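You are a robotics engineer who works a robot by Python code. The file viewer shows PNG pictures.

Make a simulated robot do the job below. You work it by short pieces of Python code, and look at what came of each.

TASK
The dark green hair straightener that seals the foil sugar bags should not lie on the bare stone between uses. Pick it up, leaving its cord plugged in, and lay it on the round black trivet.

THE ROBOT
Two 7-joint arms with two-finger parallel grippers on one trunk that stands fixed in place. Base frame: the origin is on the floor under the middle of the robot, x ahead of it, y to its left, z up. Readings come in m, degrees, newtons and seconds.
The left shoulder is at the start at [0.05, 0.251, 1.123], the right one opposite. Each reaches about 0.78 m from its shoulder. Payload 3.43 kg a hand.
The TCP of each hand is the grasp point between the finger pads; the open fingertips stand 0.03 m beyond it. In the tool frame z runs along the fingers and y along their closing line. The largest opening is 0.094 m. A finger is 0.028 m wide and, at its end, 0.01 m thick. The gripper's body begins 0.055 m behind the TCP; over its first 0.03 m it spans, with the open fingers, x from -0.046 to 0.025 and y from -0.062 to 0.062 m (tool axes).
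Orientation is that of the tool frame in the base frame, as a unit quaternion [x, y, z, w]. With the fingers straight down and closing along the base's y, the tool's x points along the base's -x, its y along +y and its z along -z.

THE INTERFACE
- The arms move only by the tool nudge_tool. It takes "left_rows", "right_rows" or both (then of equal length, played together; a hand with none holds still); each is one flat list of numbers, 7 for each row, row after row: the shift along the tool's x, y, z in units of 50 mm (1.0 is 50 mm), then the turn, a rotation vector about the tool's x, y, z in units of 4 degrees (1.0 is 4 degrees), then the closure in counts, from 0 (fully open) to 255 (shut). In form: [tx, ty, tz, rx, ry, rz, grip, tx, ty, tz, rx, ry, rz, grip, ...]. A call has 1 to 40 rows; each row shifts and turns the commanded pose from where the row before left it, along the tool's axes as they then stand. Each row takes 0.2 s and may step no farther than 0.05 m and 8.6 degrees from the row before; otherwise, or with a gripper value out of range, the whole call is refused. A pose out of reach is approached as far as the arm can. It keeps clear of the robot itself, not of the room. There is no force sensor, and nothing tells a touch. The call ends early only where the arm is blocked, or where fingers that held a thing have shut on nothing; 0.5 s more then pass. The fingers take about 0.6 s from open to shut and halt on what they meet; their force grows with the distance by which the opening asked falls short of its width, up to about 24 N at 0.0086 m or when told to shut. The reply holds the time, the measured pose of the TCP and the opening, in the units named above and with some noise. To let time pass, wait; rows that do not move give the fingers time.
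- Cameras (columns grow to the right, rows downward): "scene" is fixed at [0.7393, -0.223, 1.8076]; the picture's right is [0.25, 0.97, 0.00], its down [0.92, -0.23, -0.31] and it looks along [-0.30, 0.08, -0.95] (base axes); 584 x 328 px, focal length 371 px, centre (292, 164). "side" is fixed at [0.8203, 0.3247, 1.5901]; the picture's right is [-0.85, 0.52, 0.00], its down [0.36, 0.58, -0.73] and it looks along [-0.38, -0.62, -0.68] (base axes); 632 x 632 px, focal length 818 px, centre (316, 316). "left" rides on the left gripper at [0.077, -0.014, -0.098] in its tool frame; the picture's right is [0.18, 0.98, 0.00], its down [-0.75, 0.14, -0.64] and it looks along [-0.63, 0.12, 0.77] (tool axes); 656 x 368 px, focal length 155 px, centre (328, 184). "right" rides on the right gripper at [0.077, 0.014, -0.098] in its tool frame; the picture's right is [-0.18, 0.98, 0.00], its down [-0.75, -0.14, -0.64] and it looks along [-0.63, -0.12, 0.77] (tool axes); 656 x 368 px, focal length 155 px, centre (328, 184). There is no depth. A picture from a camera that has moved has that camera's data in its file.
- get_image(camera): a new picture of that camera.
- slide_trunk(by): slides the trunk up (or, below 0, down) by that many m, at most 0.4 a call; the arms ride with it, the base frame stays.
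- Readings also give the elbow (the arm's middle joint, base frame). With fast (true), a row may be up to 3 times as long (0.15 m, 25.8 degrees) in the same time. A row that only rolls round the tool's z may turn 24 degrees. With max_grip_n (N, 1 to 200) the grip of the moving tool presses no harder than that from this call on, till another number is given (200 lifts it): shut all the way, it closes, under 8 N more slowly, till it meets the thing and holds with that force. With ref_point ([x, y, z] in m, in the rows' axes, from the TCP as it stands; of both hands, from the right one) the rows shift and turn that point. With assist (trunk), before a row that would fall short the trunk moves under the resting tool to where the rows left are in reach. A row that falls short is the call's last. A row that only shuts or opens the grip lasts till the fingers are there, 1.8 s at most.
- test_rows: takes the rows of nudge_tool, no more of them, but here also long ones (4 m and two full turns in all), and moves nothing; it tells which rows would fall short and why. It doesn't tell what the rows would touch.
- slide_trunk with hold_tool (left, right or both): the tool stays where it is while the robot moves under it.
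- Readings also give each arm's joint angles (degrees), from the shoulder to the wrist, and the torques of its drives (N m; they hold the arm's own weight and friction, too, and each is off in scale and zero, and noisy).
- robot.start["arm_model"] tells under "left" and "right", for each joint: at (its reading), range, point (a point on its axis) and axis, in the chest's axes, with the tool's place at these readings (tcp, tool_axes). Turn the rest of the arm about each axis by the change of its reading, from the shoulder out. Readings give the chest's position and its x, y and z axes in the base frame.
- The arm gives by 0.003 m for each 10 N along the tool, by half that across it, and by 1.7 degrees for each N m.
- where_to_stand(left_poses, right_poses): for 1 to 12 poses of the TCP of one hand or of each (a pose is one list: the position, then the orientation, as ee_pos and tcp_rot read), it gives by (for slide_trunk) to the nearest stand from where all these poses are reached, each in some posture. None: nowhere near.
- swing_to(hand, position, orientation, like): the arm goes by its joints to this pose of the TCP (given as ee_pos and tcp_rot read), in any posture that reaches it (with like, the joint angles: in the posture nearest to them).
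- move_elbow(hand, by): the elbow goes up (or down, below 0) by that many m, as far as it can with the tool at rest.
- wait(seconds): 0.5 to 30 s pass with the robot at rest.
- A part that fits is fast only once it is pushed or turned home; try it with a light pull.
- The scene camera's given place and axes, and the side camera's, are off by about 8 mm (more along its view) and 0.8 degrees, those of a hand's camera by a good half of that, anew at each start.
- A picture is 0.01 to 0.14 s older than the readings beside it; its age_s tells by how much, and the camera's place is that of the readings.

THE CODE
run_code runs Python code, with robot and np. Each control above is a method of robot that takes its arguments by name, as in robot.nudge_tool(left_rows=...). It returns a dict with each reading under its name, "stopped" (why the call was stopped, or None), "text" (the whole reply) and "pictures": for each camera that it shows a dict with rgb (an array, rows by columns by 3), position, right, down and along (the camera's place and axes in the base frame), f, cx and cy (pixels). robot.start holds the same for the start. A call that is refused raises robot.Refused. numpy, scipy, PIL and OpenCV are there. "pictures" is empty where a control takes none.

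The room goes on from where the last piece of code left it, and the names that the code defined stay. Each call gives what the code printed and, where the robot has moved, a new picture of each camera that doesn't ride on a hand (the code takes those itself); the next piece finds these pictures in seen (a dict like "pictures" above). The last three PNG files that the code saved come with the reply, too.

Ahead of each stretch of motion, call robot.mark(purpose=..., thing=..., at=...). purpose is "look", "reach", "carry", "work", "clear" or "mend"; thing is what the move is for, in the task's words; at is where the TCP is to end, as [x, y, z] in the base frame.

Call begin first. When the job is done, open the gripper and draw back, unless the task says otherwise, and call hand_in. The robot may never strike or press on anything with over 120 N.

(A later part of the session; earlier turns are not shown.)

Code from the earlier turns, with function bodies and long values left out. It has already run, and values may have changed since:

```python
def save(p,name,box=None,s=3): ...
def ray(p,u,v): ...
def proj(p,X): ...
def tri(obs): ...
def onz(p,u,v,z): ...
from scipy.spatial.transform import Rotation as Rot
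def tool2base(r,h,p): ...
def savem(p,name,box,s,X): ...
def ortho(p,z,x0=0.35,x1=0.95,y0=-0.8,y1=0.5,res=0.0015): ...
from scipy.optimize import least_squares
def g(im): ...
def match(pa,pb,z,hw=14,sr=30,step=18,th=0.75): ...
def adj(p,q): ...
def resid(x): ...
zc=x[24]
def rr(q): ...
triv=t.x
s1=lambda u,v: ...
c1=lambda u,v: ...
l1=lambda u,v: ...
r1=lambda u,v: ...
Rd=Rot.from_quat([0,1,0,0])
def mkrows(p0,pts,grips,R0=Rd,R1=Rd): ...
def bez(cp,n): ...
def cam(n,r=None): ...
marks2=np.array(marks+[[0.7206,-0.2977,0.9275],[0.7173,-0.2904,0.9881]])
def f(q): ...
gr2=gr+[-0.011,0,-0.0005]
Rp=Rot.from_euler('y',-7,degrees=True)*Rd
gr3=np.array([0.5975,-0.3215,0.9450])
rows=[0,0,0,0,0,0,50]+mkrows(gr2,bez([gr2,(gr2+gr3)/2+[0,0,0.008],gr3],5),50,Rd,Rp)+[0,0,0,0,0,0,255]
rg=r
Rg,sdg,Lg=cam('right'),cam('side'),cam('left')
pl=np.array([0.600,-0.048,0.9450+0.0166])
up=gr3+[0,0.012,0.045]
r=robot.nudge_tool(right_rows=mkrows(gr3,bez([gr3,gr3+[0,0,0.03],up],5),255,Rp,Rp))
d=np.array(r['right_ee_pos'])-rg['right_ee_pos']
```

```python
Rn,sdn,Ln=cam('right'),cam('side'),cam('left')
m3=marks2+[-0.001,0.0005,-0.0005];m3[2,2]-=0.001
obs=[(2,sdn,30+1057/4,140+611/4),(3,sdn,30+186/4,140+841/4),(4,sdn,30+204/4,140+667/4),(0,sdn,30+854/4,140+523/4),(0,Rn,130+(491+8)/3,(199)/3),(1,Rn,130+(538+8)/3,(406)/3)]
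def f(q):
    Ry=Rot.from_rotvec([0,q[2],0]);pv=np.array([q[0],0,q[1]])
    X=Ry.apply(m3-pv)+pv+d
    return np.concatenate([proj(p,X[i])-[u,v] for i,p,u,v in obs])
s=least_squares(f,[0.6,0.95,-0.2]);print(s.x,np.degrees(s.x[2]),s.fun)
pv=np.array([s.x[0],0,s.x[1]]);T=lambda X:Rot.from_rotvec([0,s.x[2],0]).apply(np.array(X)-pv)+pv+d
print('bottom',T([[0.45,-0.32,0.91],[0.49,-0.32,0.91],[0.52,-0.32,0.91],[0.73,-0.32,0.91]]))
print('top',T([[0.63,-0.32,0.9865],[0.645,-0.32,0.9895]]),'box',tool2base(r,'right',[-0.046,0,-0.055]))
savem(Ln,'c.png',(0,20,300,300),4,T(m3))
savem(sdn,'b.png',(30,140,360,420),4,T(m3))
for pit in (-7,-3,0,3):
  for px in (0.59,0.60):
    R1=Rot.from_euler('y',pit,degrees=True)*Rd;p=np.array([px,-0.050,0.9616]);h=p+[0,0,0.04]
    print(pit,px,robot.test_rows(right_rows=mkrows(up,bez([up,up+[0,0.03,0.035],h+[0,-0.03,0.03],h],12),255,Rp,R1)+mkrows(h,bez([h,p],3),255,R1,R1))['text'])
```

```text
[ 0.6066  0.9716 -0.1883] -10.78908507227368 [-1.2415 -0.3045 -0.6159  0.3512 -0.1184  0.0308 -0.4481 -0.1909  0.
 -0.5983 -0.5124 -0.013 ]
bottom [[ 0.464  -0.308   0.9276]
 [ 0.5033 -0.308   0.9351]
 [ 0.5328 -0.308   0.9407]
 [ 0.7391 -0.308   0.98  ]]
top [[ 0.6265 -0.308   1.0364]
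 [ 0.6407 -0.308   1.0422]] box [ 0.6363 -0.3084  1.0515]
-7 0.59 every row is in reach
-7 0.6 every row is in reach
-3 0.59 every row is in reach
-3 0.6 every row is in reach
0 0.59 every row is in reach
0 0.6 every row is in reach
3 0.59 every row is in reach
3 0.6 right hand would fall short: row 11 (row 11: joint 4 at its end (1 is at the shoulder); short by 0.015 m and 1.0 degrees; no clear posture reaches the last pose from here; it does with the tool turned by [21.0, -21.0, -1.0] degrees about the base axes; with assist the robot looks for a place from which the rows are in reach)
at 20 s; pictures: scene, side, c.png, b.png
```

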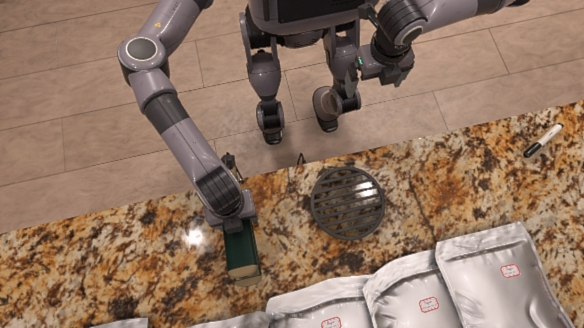

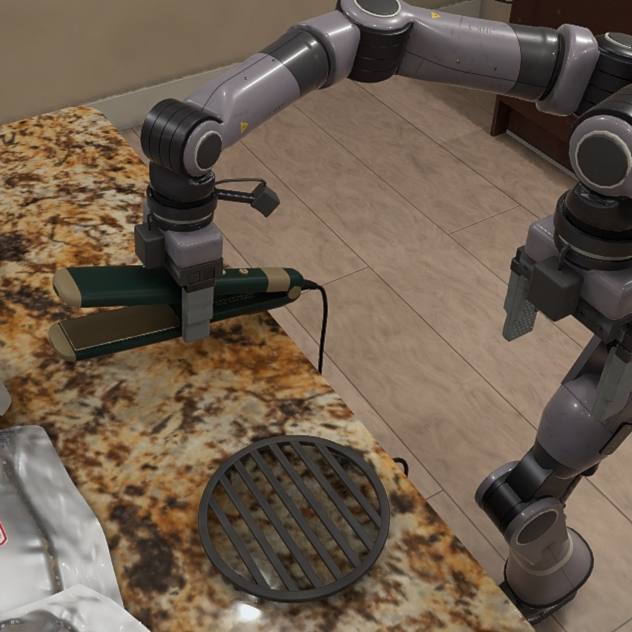

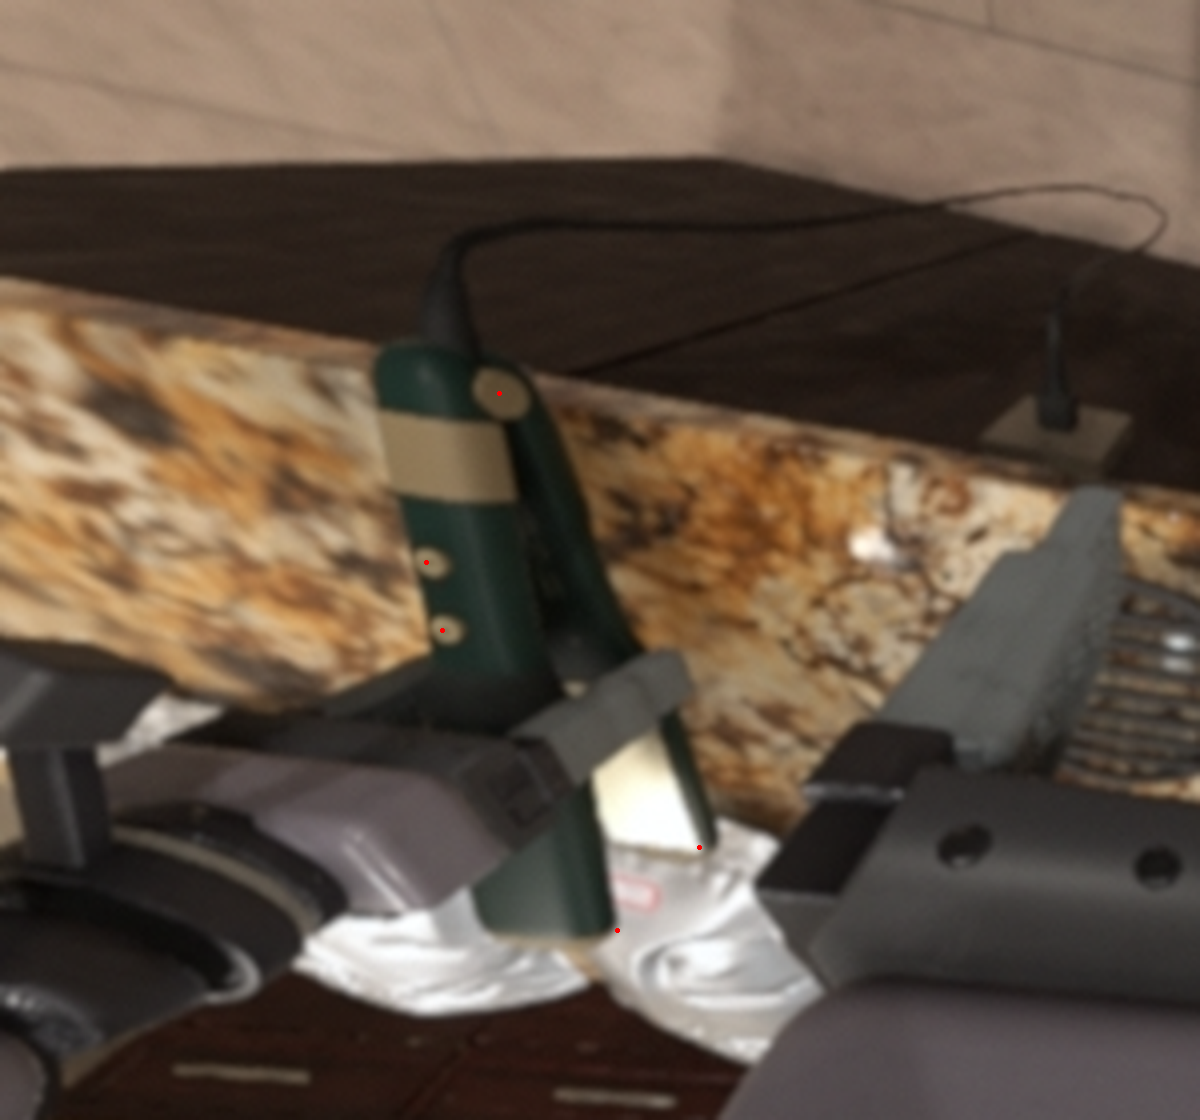

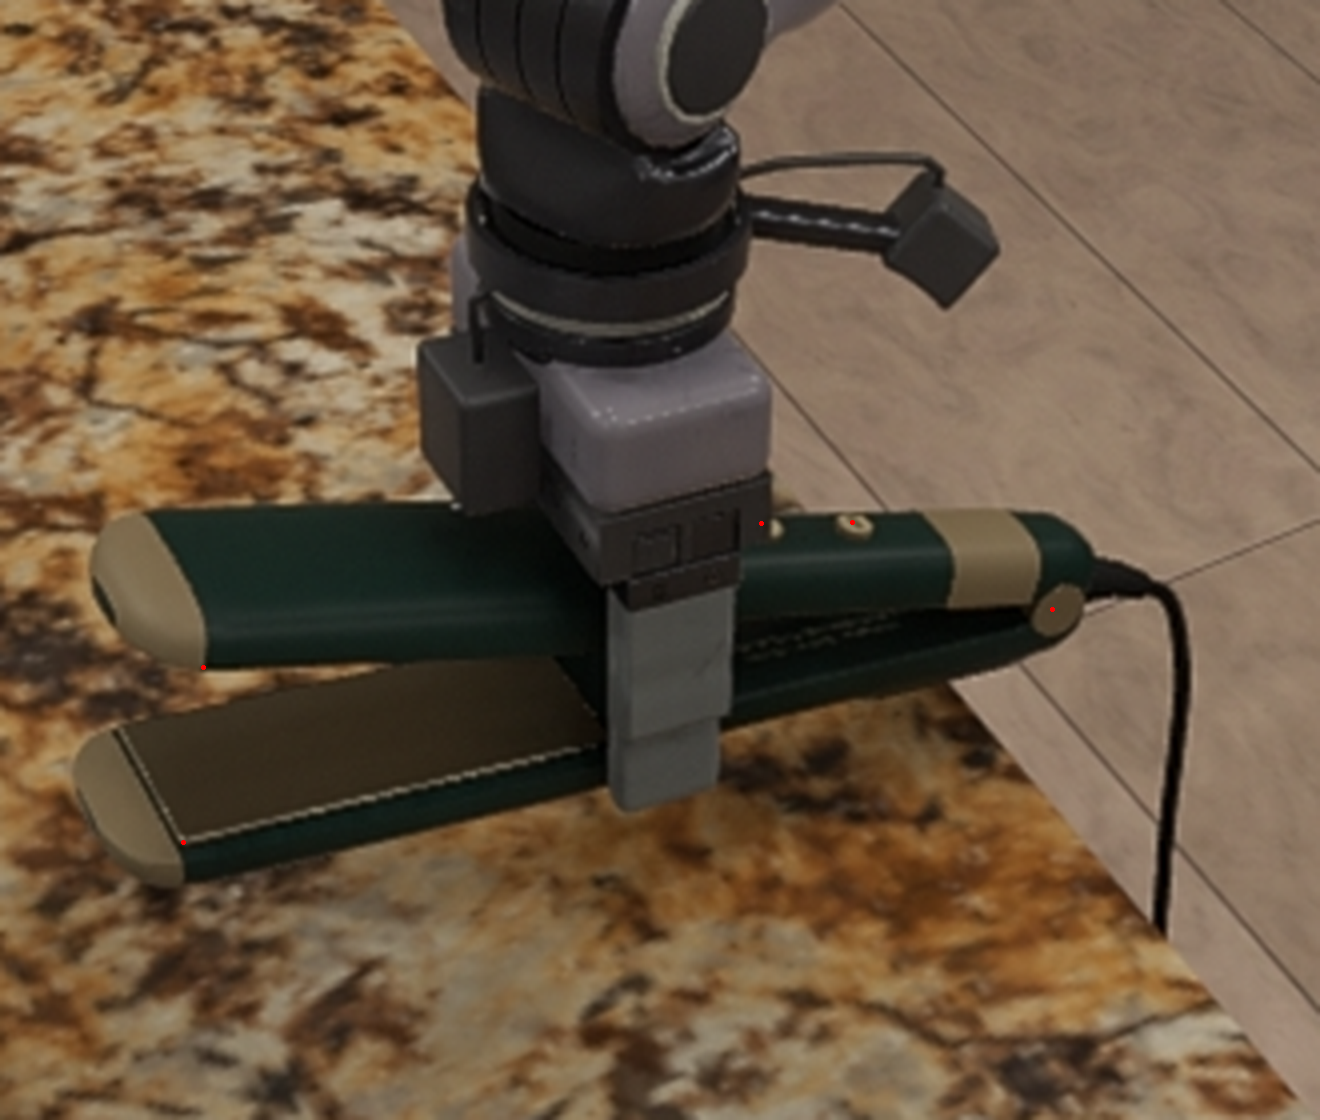

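```python
R1=Rot.from_euler('y',-4,degrees=True)*Rd
pl=np.array([0.598,-0.0485,0.9620]);hv=pl+[0,0,0.034]
robot.mark(purpose='carry',thing='dark green hair straightener',at=pl.tolist())
r=robot.nudge_tool(right_rows=mkrows(up,bez([up,up+[0,0.05,0.04],hv+[0,-0.03,0.035],hv],14),255,Rp,R1))
print(r['text'])
Rn,sdn,Ln=cam('right'),cam('side'),cam('left')
ring=[[triv[0]+triv[3]*np.cos(a),triv[1]+triv[3]*np.sin(a),triv[2]] for a in np.arange(0,6.28,0.3)]
savem(Rn,'a.png',(80,0,580,280),2.5,ring)
savem(sdn,'b.png',(110,330,500,632),3.5,ring)
savem(Ln,'c.png',(100,20,400,300),4,ring)
```

```text
clock: 23.0
left_ee_pos: [0.4017, 0.0406, 1.1127]
left_tcp_rot: [-0.001, 1.0, 0.001, 0.0]
left_gripper_width: 0.0941
left_joint angles: [112.9, 14.8, -84.5, 88.1, -67.8, 101.5, -103.3]
left_joint torques: [12.06, 1.59, 4.82, -2.8, -0.02, 0.12, 0.04]
left_elbow: [0.3174, 0.3055, 1.2417]
right_ee_pos: [0.5968, -0.0486, 0.9963]
right_tcp_rot: [0.0, 0.999, 0.0, 0.035]
right_gripper_width: 0.0631
right_joint angles: [100.5, -5.6, -103.2, 31.5, -74.8, 88.4, -143.9]
right_joint torques: [17.08, 1.06, 3.73, -2.19, -0.03, -0.12, 0.03]
right_elbow: [0.3369, -0.2029, 1.1759]
right joints allow a turn about the tool's z of: [320.0, -30.0]
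trunk travel left (down, up): [-0.339, 0.093]
chest position: [0.0009, 0.0006, 1.1235]
chest axes: [[1.0, 0.0, -0.0003], [0.0, 1.0, 0.0002], [0.0003, -0.0002, 1.0]]
at 23 s; pictures: scene, side, a.png, b.png, c.png
```

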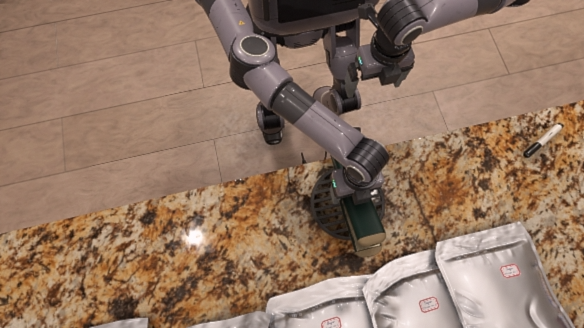

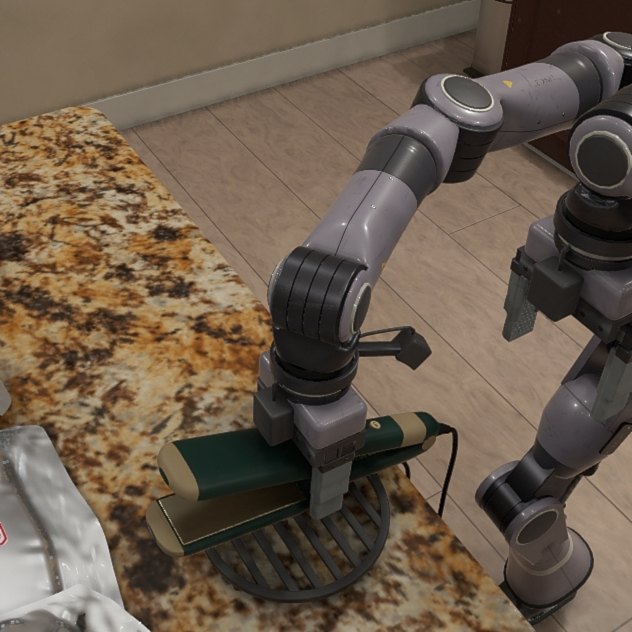

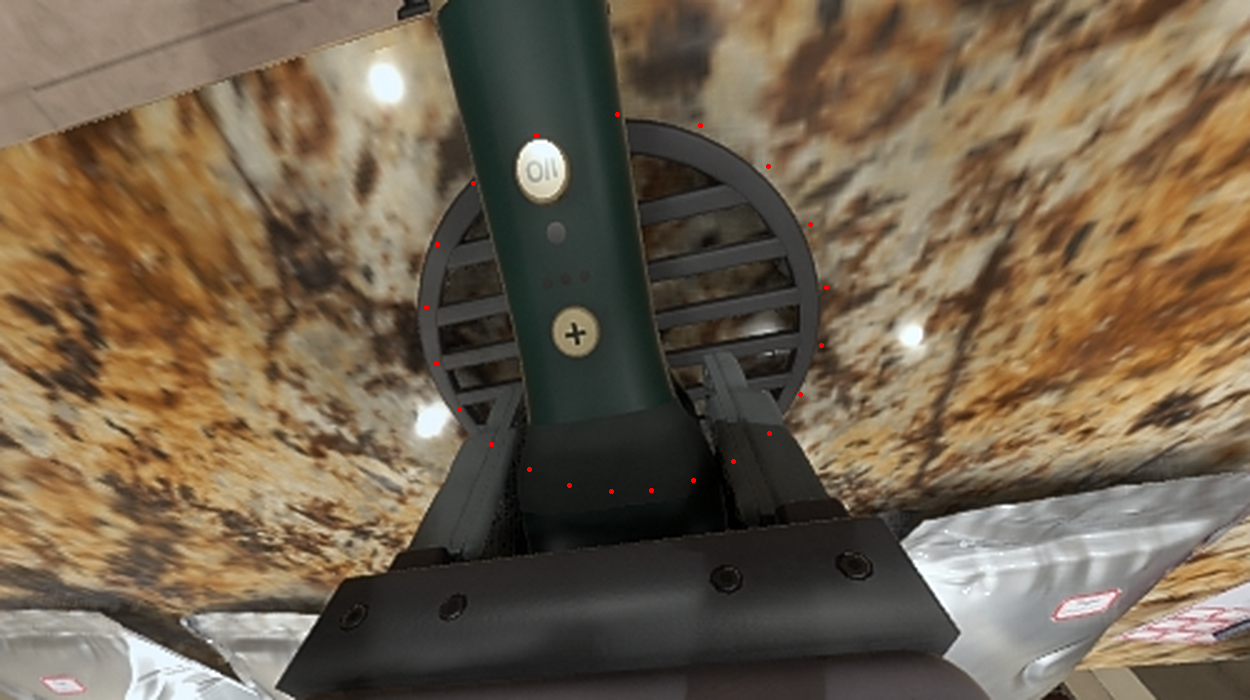

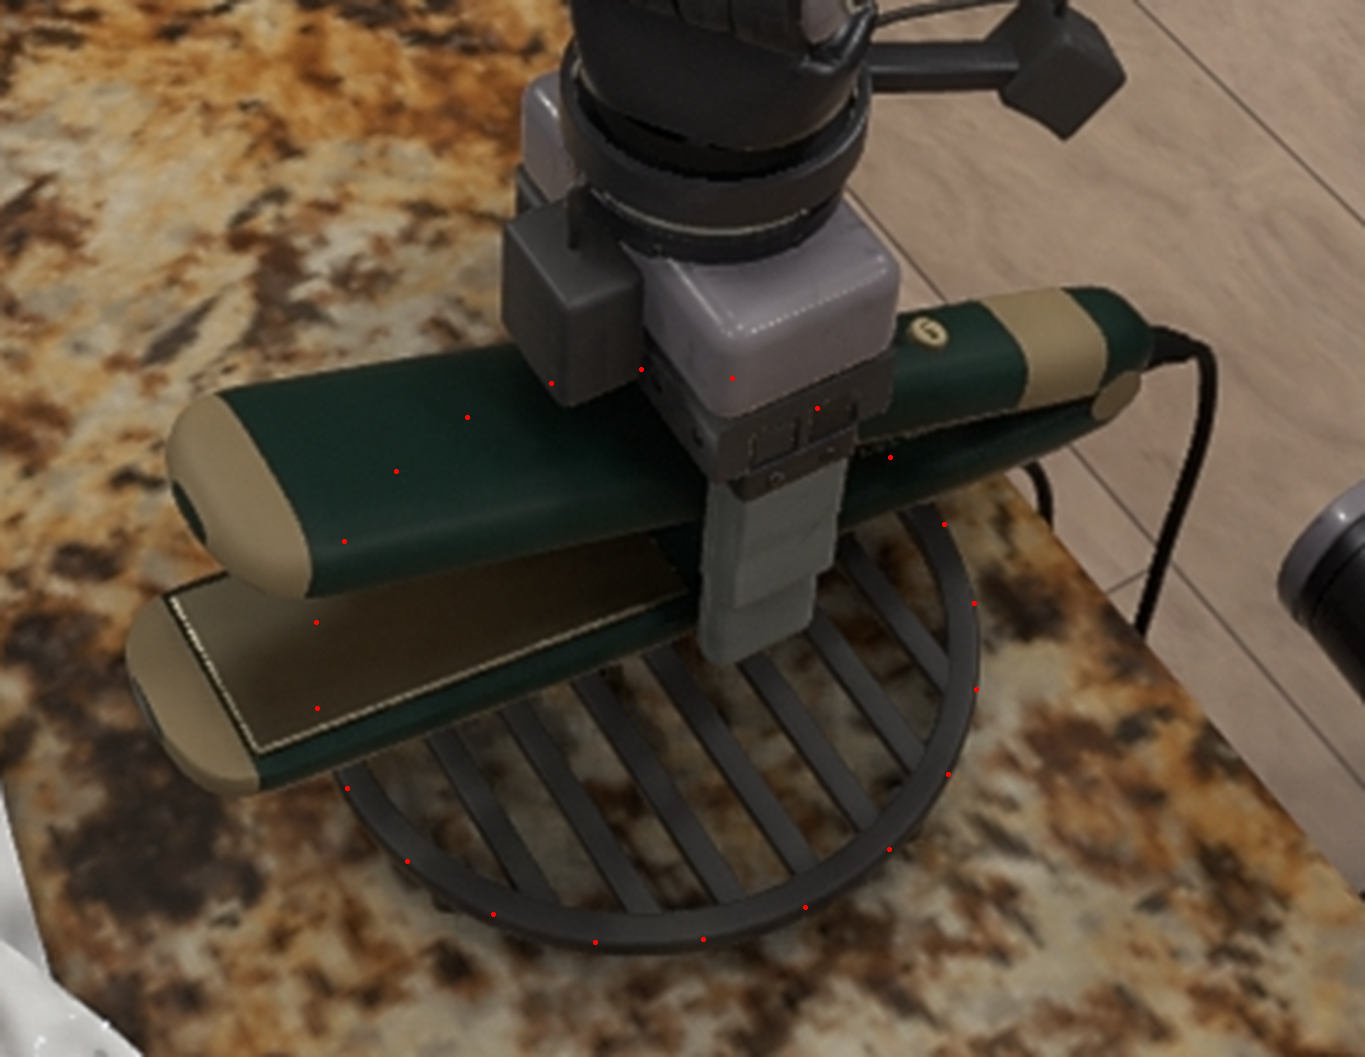

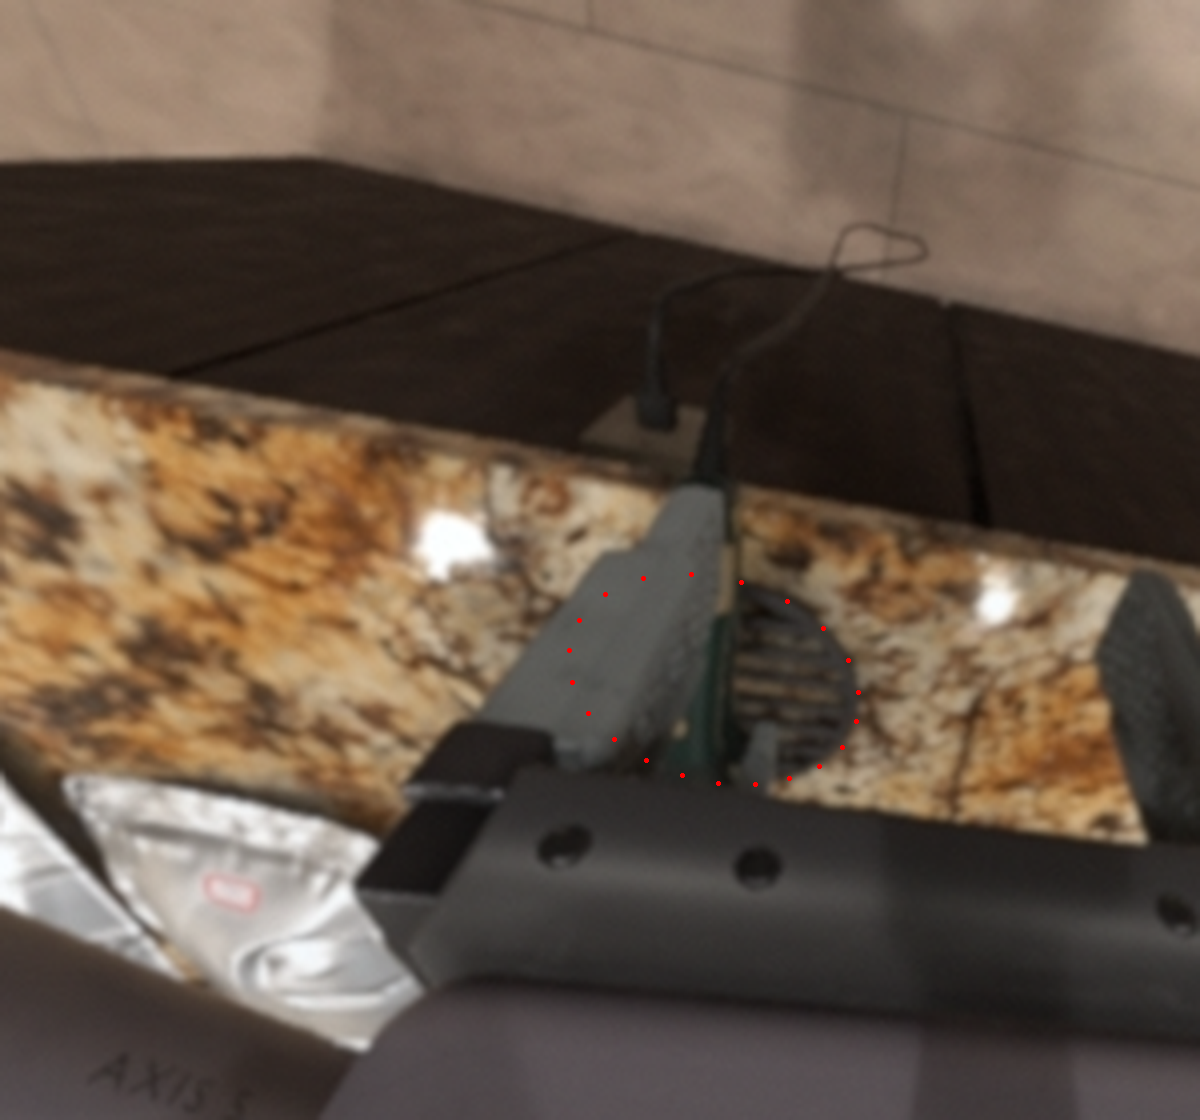

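```python
pl=np.array([0.601,-0.0490,0.9615])
r=robot.nudge_tool(right_rows=mkrows(hv,bez([hv,pl],7),255,R1,R1))
print(r['text'])
Rn,sdn,Ln=cam('right'),cam('side'),cam('left')
d=np.array(r['right_ee_pos'])-rg['right_ee_pos'];d[2]=triv[2]-zc;d[0]+=0.0014
savem(Rn,'a.png',(80,0,580,280),2.5,ring)
savem(sdn,'b.png',(110,330,500,632),3.5,ring+list(m3+d))
```

```text
clock: 27.8
left_ee_pos: [0.4015, 0.0407, 1.1128]
left_tcp_rot: [-0.001, 1.0, 0.001, 0.0]
left_gripper_width: 0.0941
left_joint angles: [112.9, 14.8, -84.5, 88.1, -67.9, 101.5, -103.3]
left_joint torques: [12.22, 1.14, 4.64, -2.23, -0.02, 0.05, 0.01]
left_elbow: [0.3174, 0.3055, 1.2417]
right_ee_pos: [0.6006, -0.0497, 0.9643]
right_tcp_rot: [0.0, 0.999, -0.001, 0.035]
right_gripper_width: 0.0631
right_joint angles: [97.1, -6.1, -104.1, 30.5, -76.1, 85.4, -144.3]
right_joint torques: [14.4, 0.6, 2.85, -1.26, 0.04, 0.05, 0.09]
right_elbow: [0.3398, -0.2004, 1.1544]
right joints allow a turn about the tool's z of: [320.0, -20.0]
trunk travel left (down, up): [-0.339, 0.093]
chest position: [0.0006, 0.0008, 1.1236]
chest axes: [[1.0, 0.0, 0.0001], [0.0, 1.0, -0.0001], [-0.0001, 0.0001, 1.0]]
at 28 s; pictures: scene, side, a.png, b.png
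```

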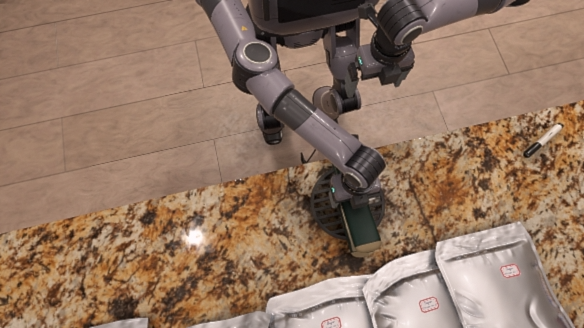

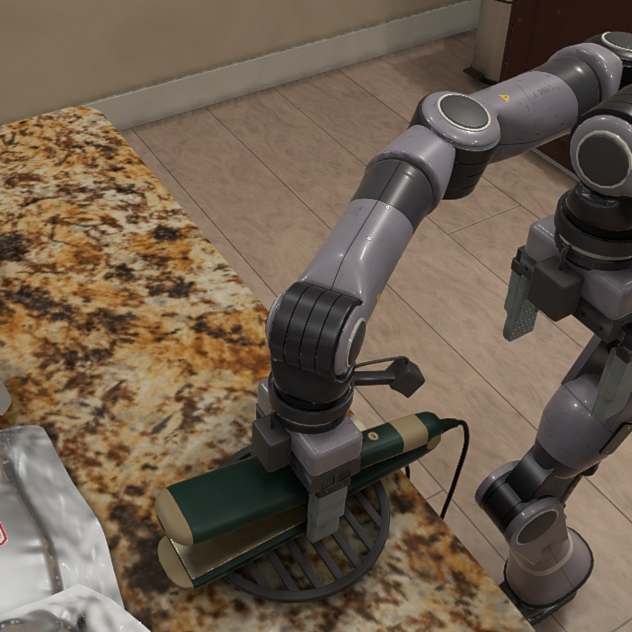

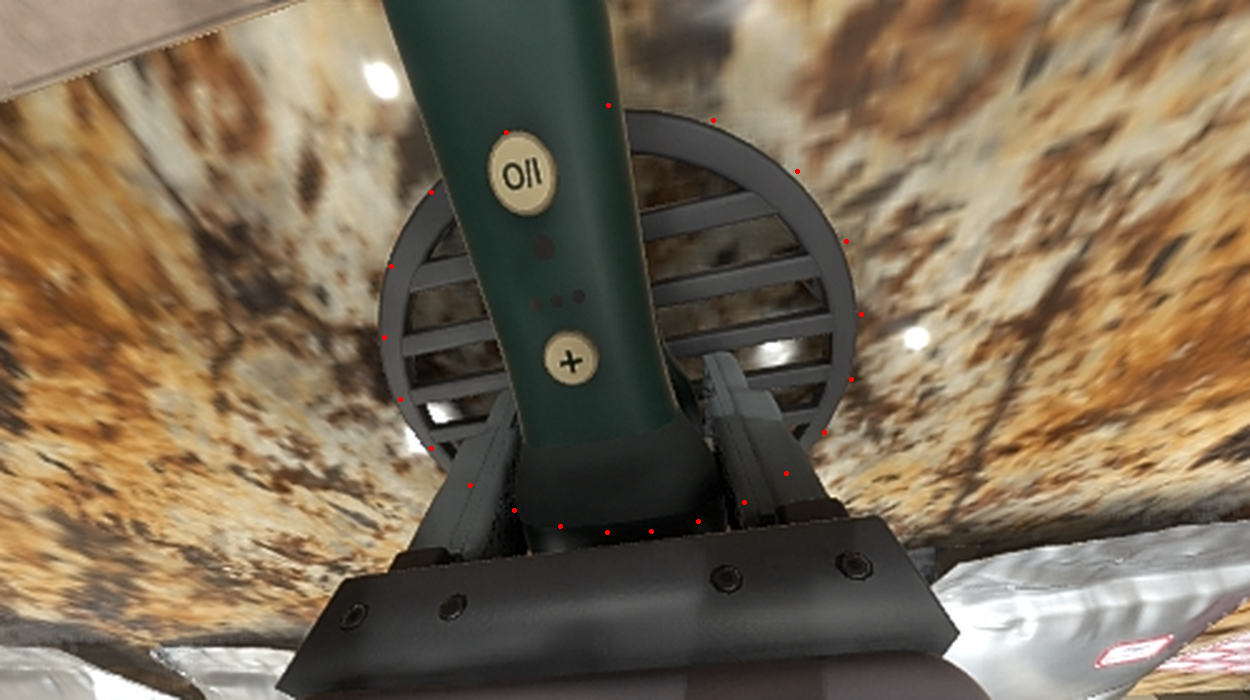

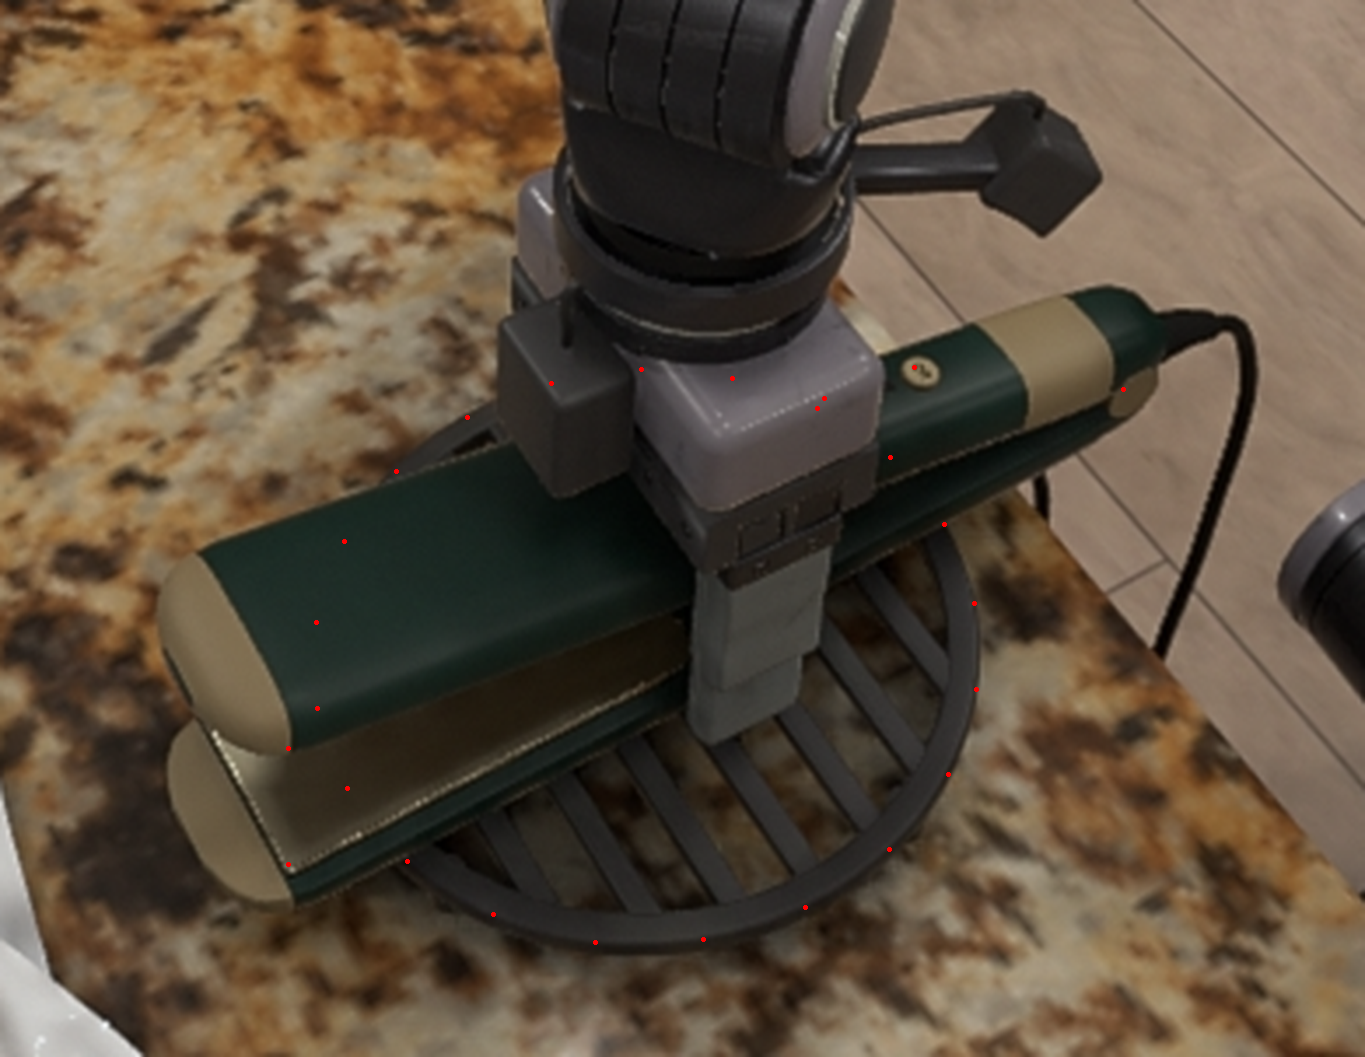

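```python
end=np.array([0.53,-0.14,1.125])
robot.mark(purpose='clear',thing='dark green hair straightener',at=end.tolist())
path=bez([pl,pl+[-0.005,0,0.07],pl+[-0.012,0,0.12],pl+[-0.03,0,0.155],end],9)
print(np.array(path))
rows=[0,0,0,0,0,0,0]+mkrows(pl,path,0,R1,R1)
t_=robot.test_rows(right_rows=rows)['text'];print(t_)
if t_.startswith('every'):
    r=robot.nudge_tool(right_rows=rows);print(r['text'])
Rn,sdn,Ln=cam('right'),cam('side'),cam('left')
save(Rn,'a.png',(200,0,656,280),3)
savem(sdn,'b.png',(110,330,500,632),3.5,list(m3+d))
save(Ln,'c.png',(200,50,380,230),6)
```

```text
[[ 0.6004 -0.049   0.9695]
 [ 0.5986 -0.049   0.9909]
 [ 0.595  -0.0493  1.0218]
 [ 0.588  -0.0517  1.0579]
 [ 0.5745 -0.063   1.0921]
 [ 0.557  -0.0874  1.1127]
 [ 0.5426 -0.1136  1.1212]
 [ 0.5333 -0.1327  1.1242]
 [ 0.53   -0.14    1.125 ]]
every row is in reach
clock: 31.2
left_ee_pos: [0.4016, 0.0407, 1.1128]
left_tcp_rot: [-0.001, 1.0, 0.001, 0.0]
left_gripper_width: 0.0941
left_joint angles: [112.9, 14.8, -84.5, 88.1, -67.9, 101.5, -103.3]
left_joint torques: [12.49, 0.71, 4.41, -3.39, -0.04, 0.11, 0.01]
left_elbow: [0.3174, 0.3055, 1.2417]
right_ee_pos: [0.5291, -0.1391, 1.1269]
right_tcp_rot: [0.0, 0.999, -0.001, 0.036]
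right_gripper_width: 0.0938
right_joint angles: [117.7, 18.7, -99.8, 64.4, -69.1, 97.9, -134.8]
right_joint torques: [12.81, 0.19, 5.2, -2.26, 0.06, 0.06, 0.02]
right_elbow: [0.3073, -0.3267, 1.2531]
right joints allow a turn about the tool's z of: [320.0, -40.0]
trunk travel left (down, up): [-0.339, 0.093]
chest position: [0.0006, 0.0007, 1.1236]
chest axes: [[1.0, -0.0001, 0.0], [0.0001, 1.0, -0.0001], [0.0, 0.0001, 1.0]]
at 31 s; pictures: scene, side, a.png, b.png, c.png
```

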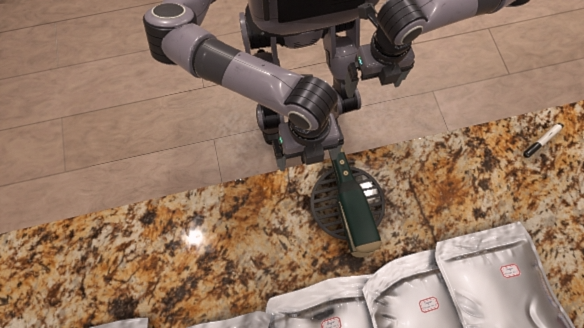

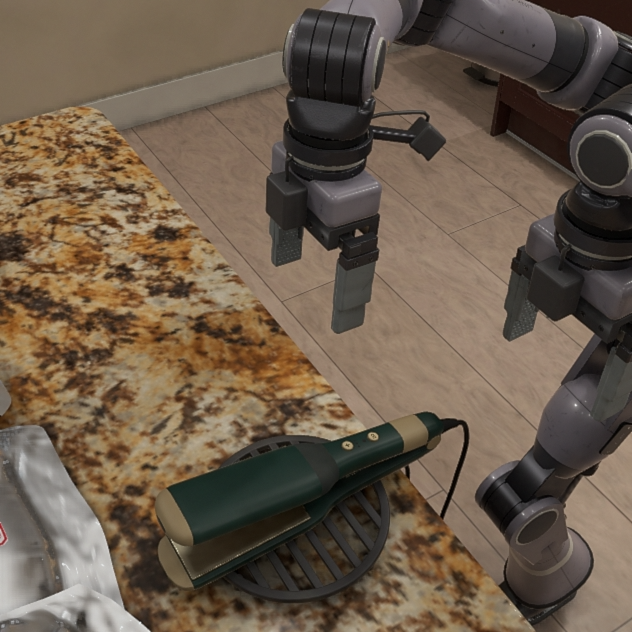

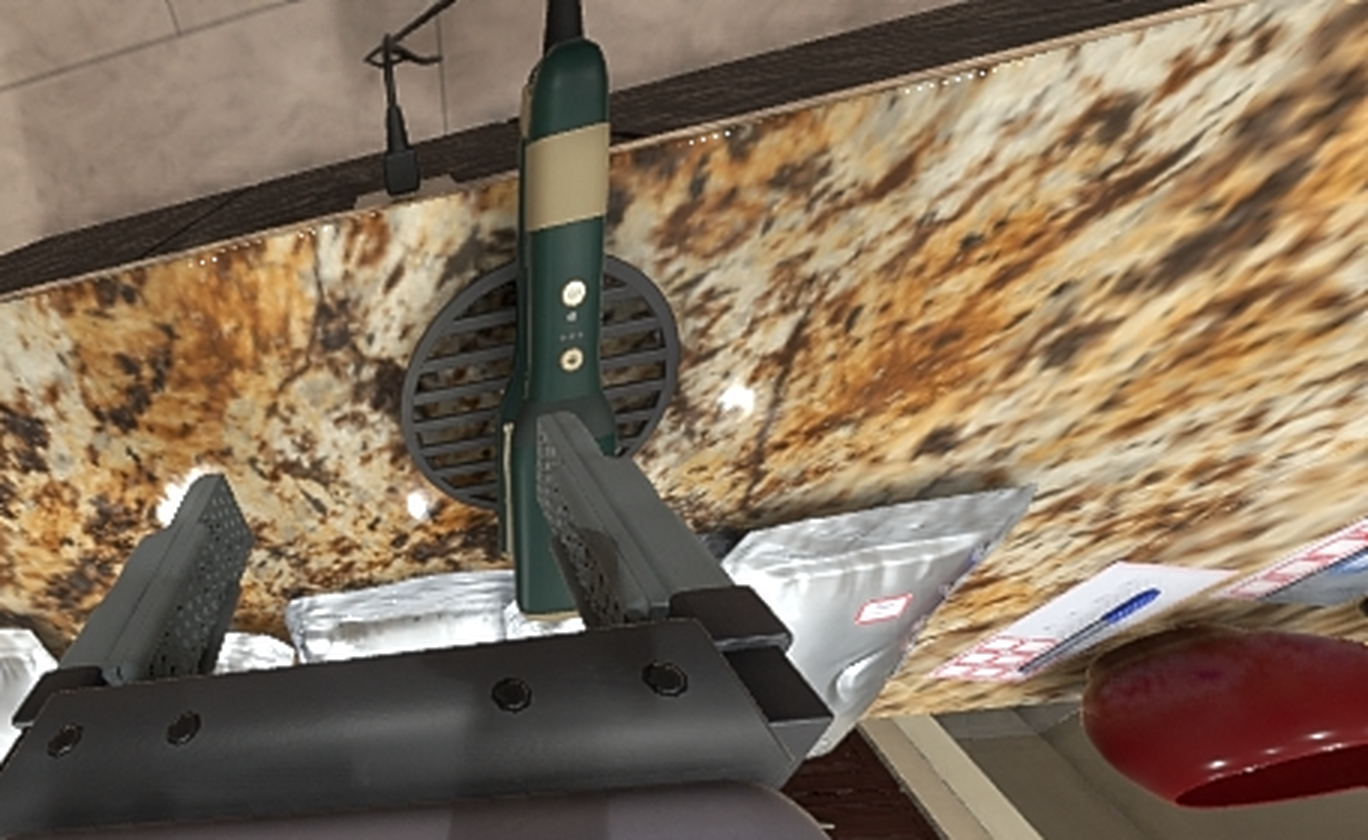

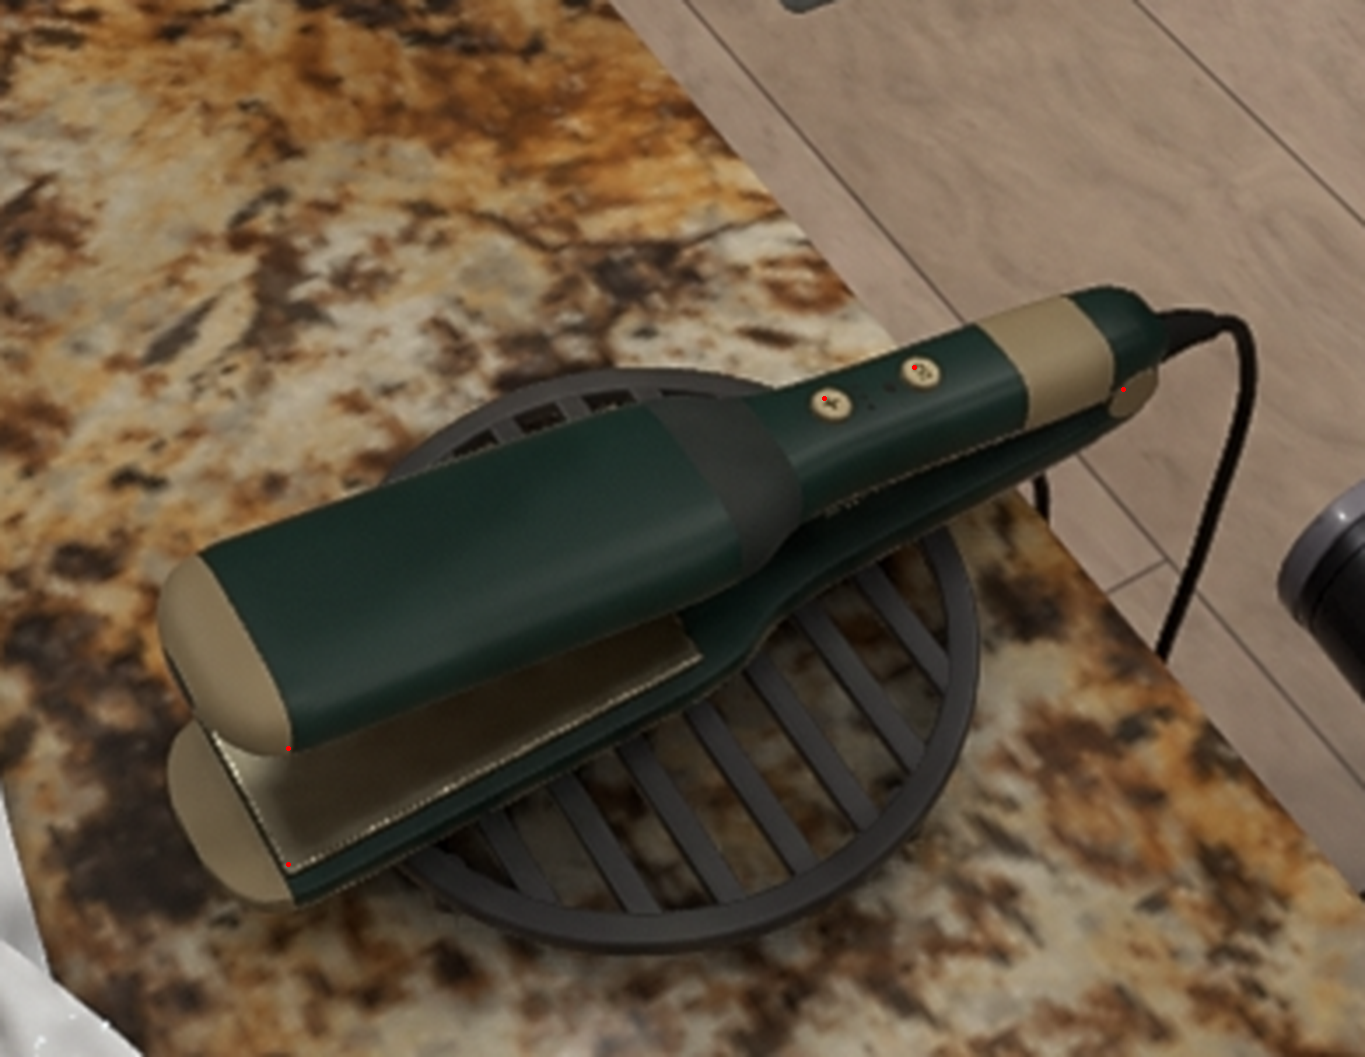

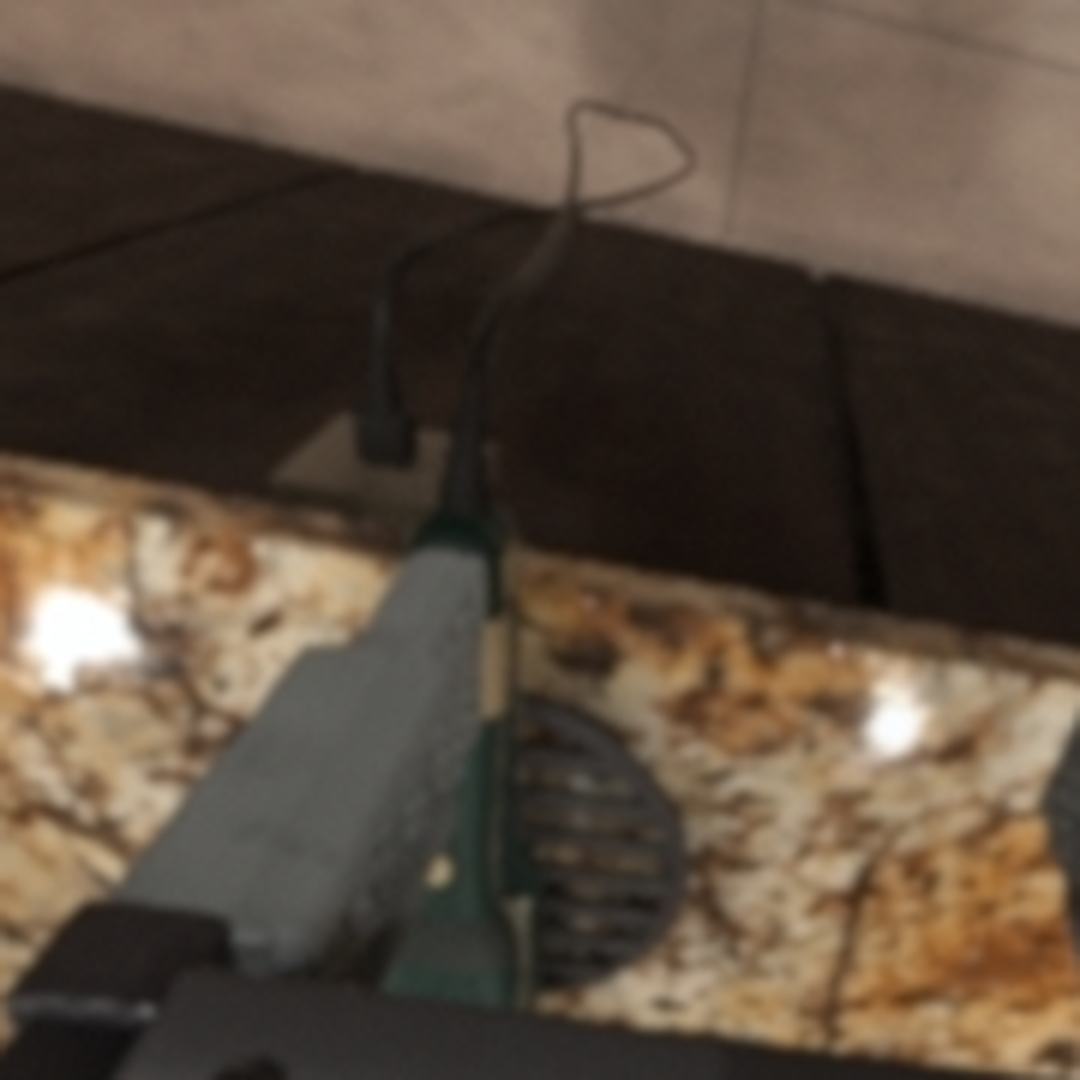

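Request:
hand_in()

```text
Handed in.
```

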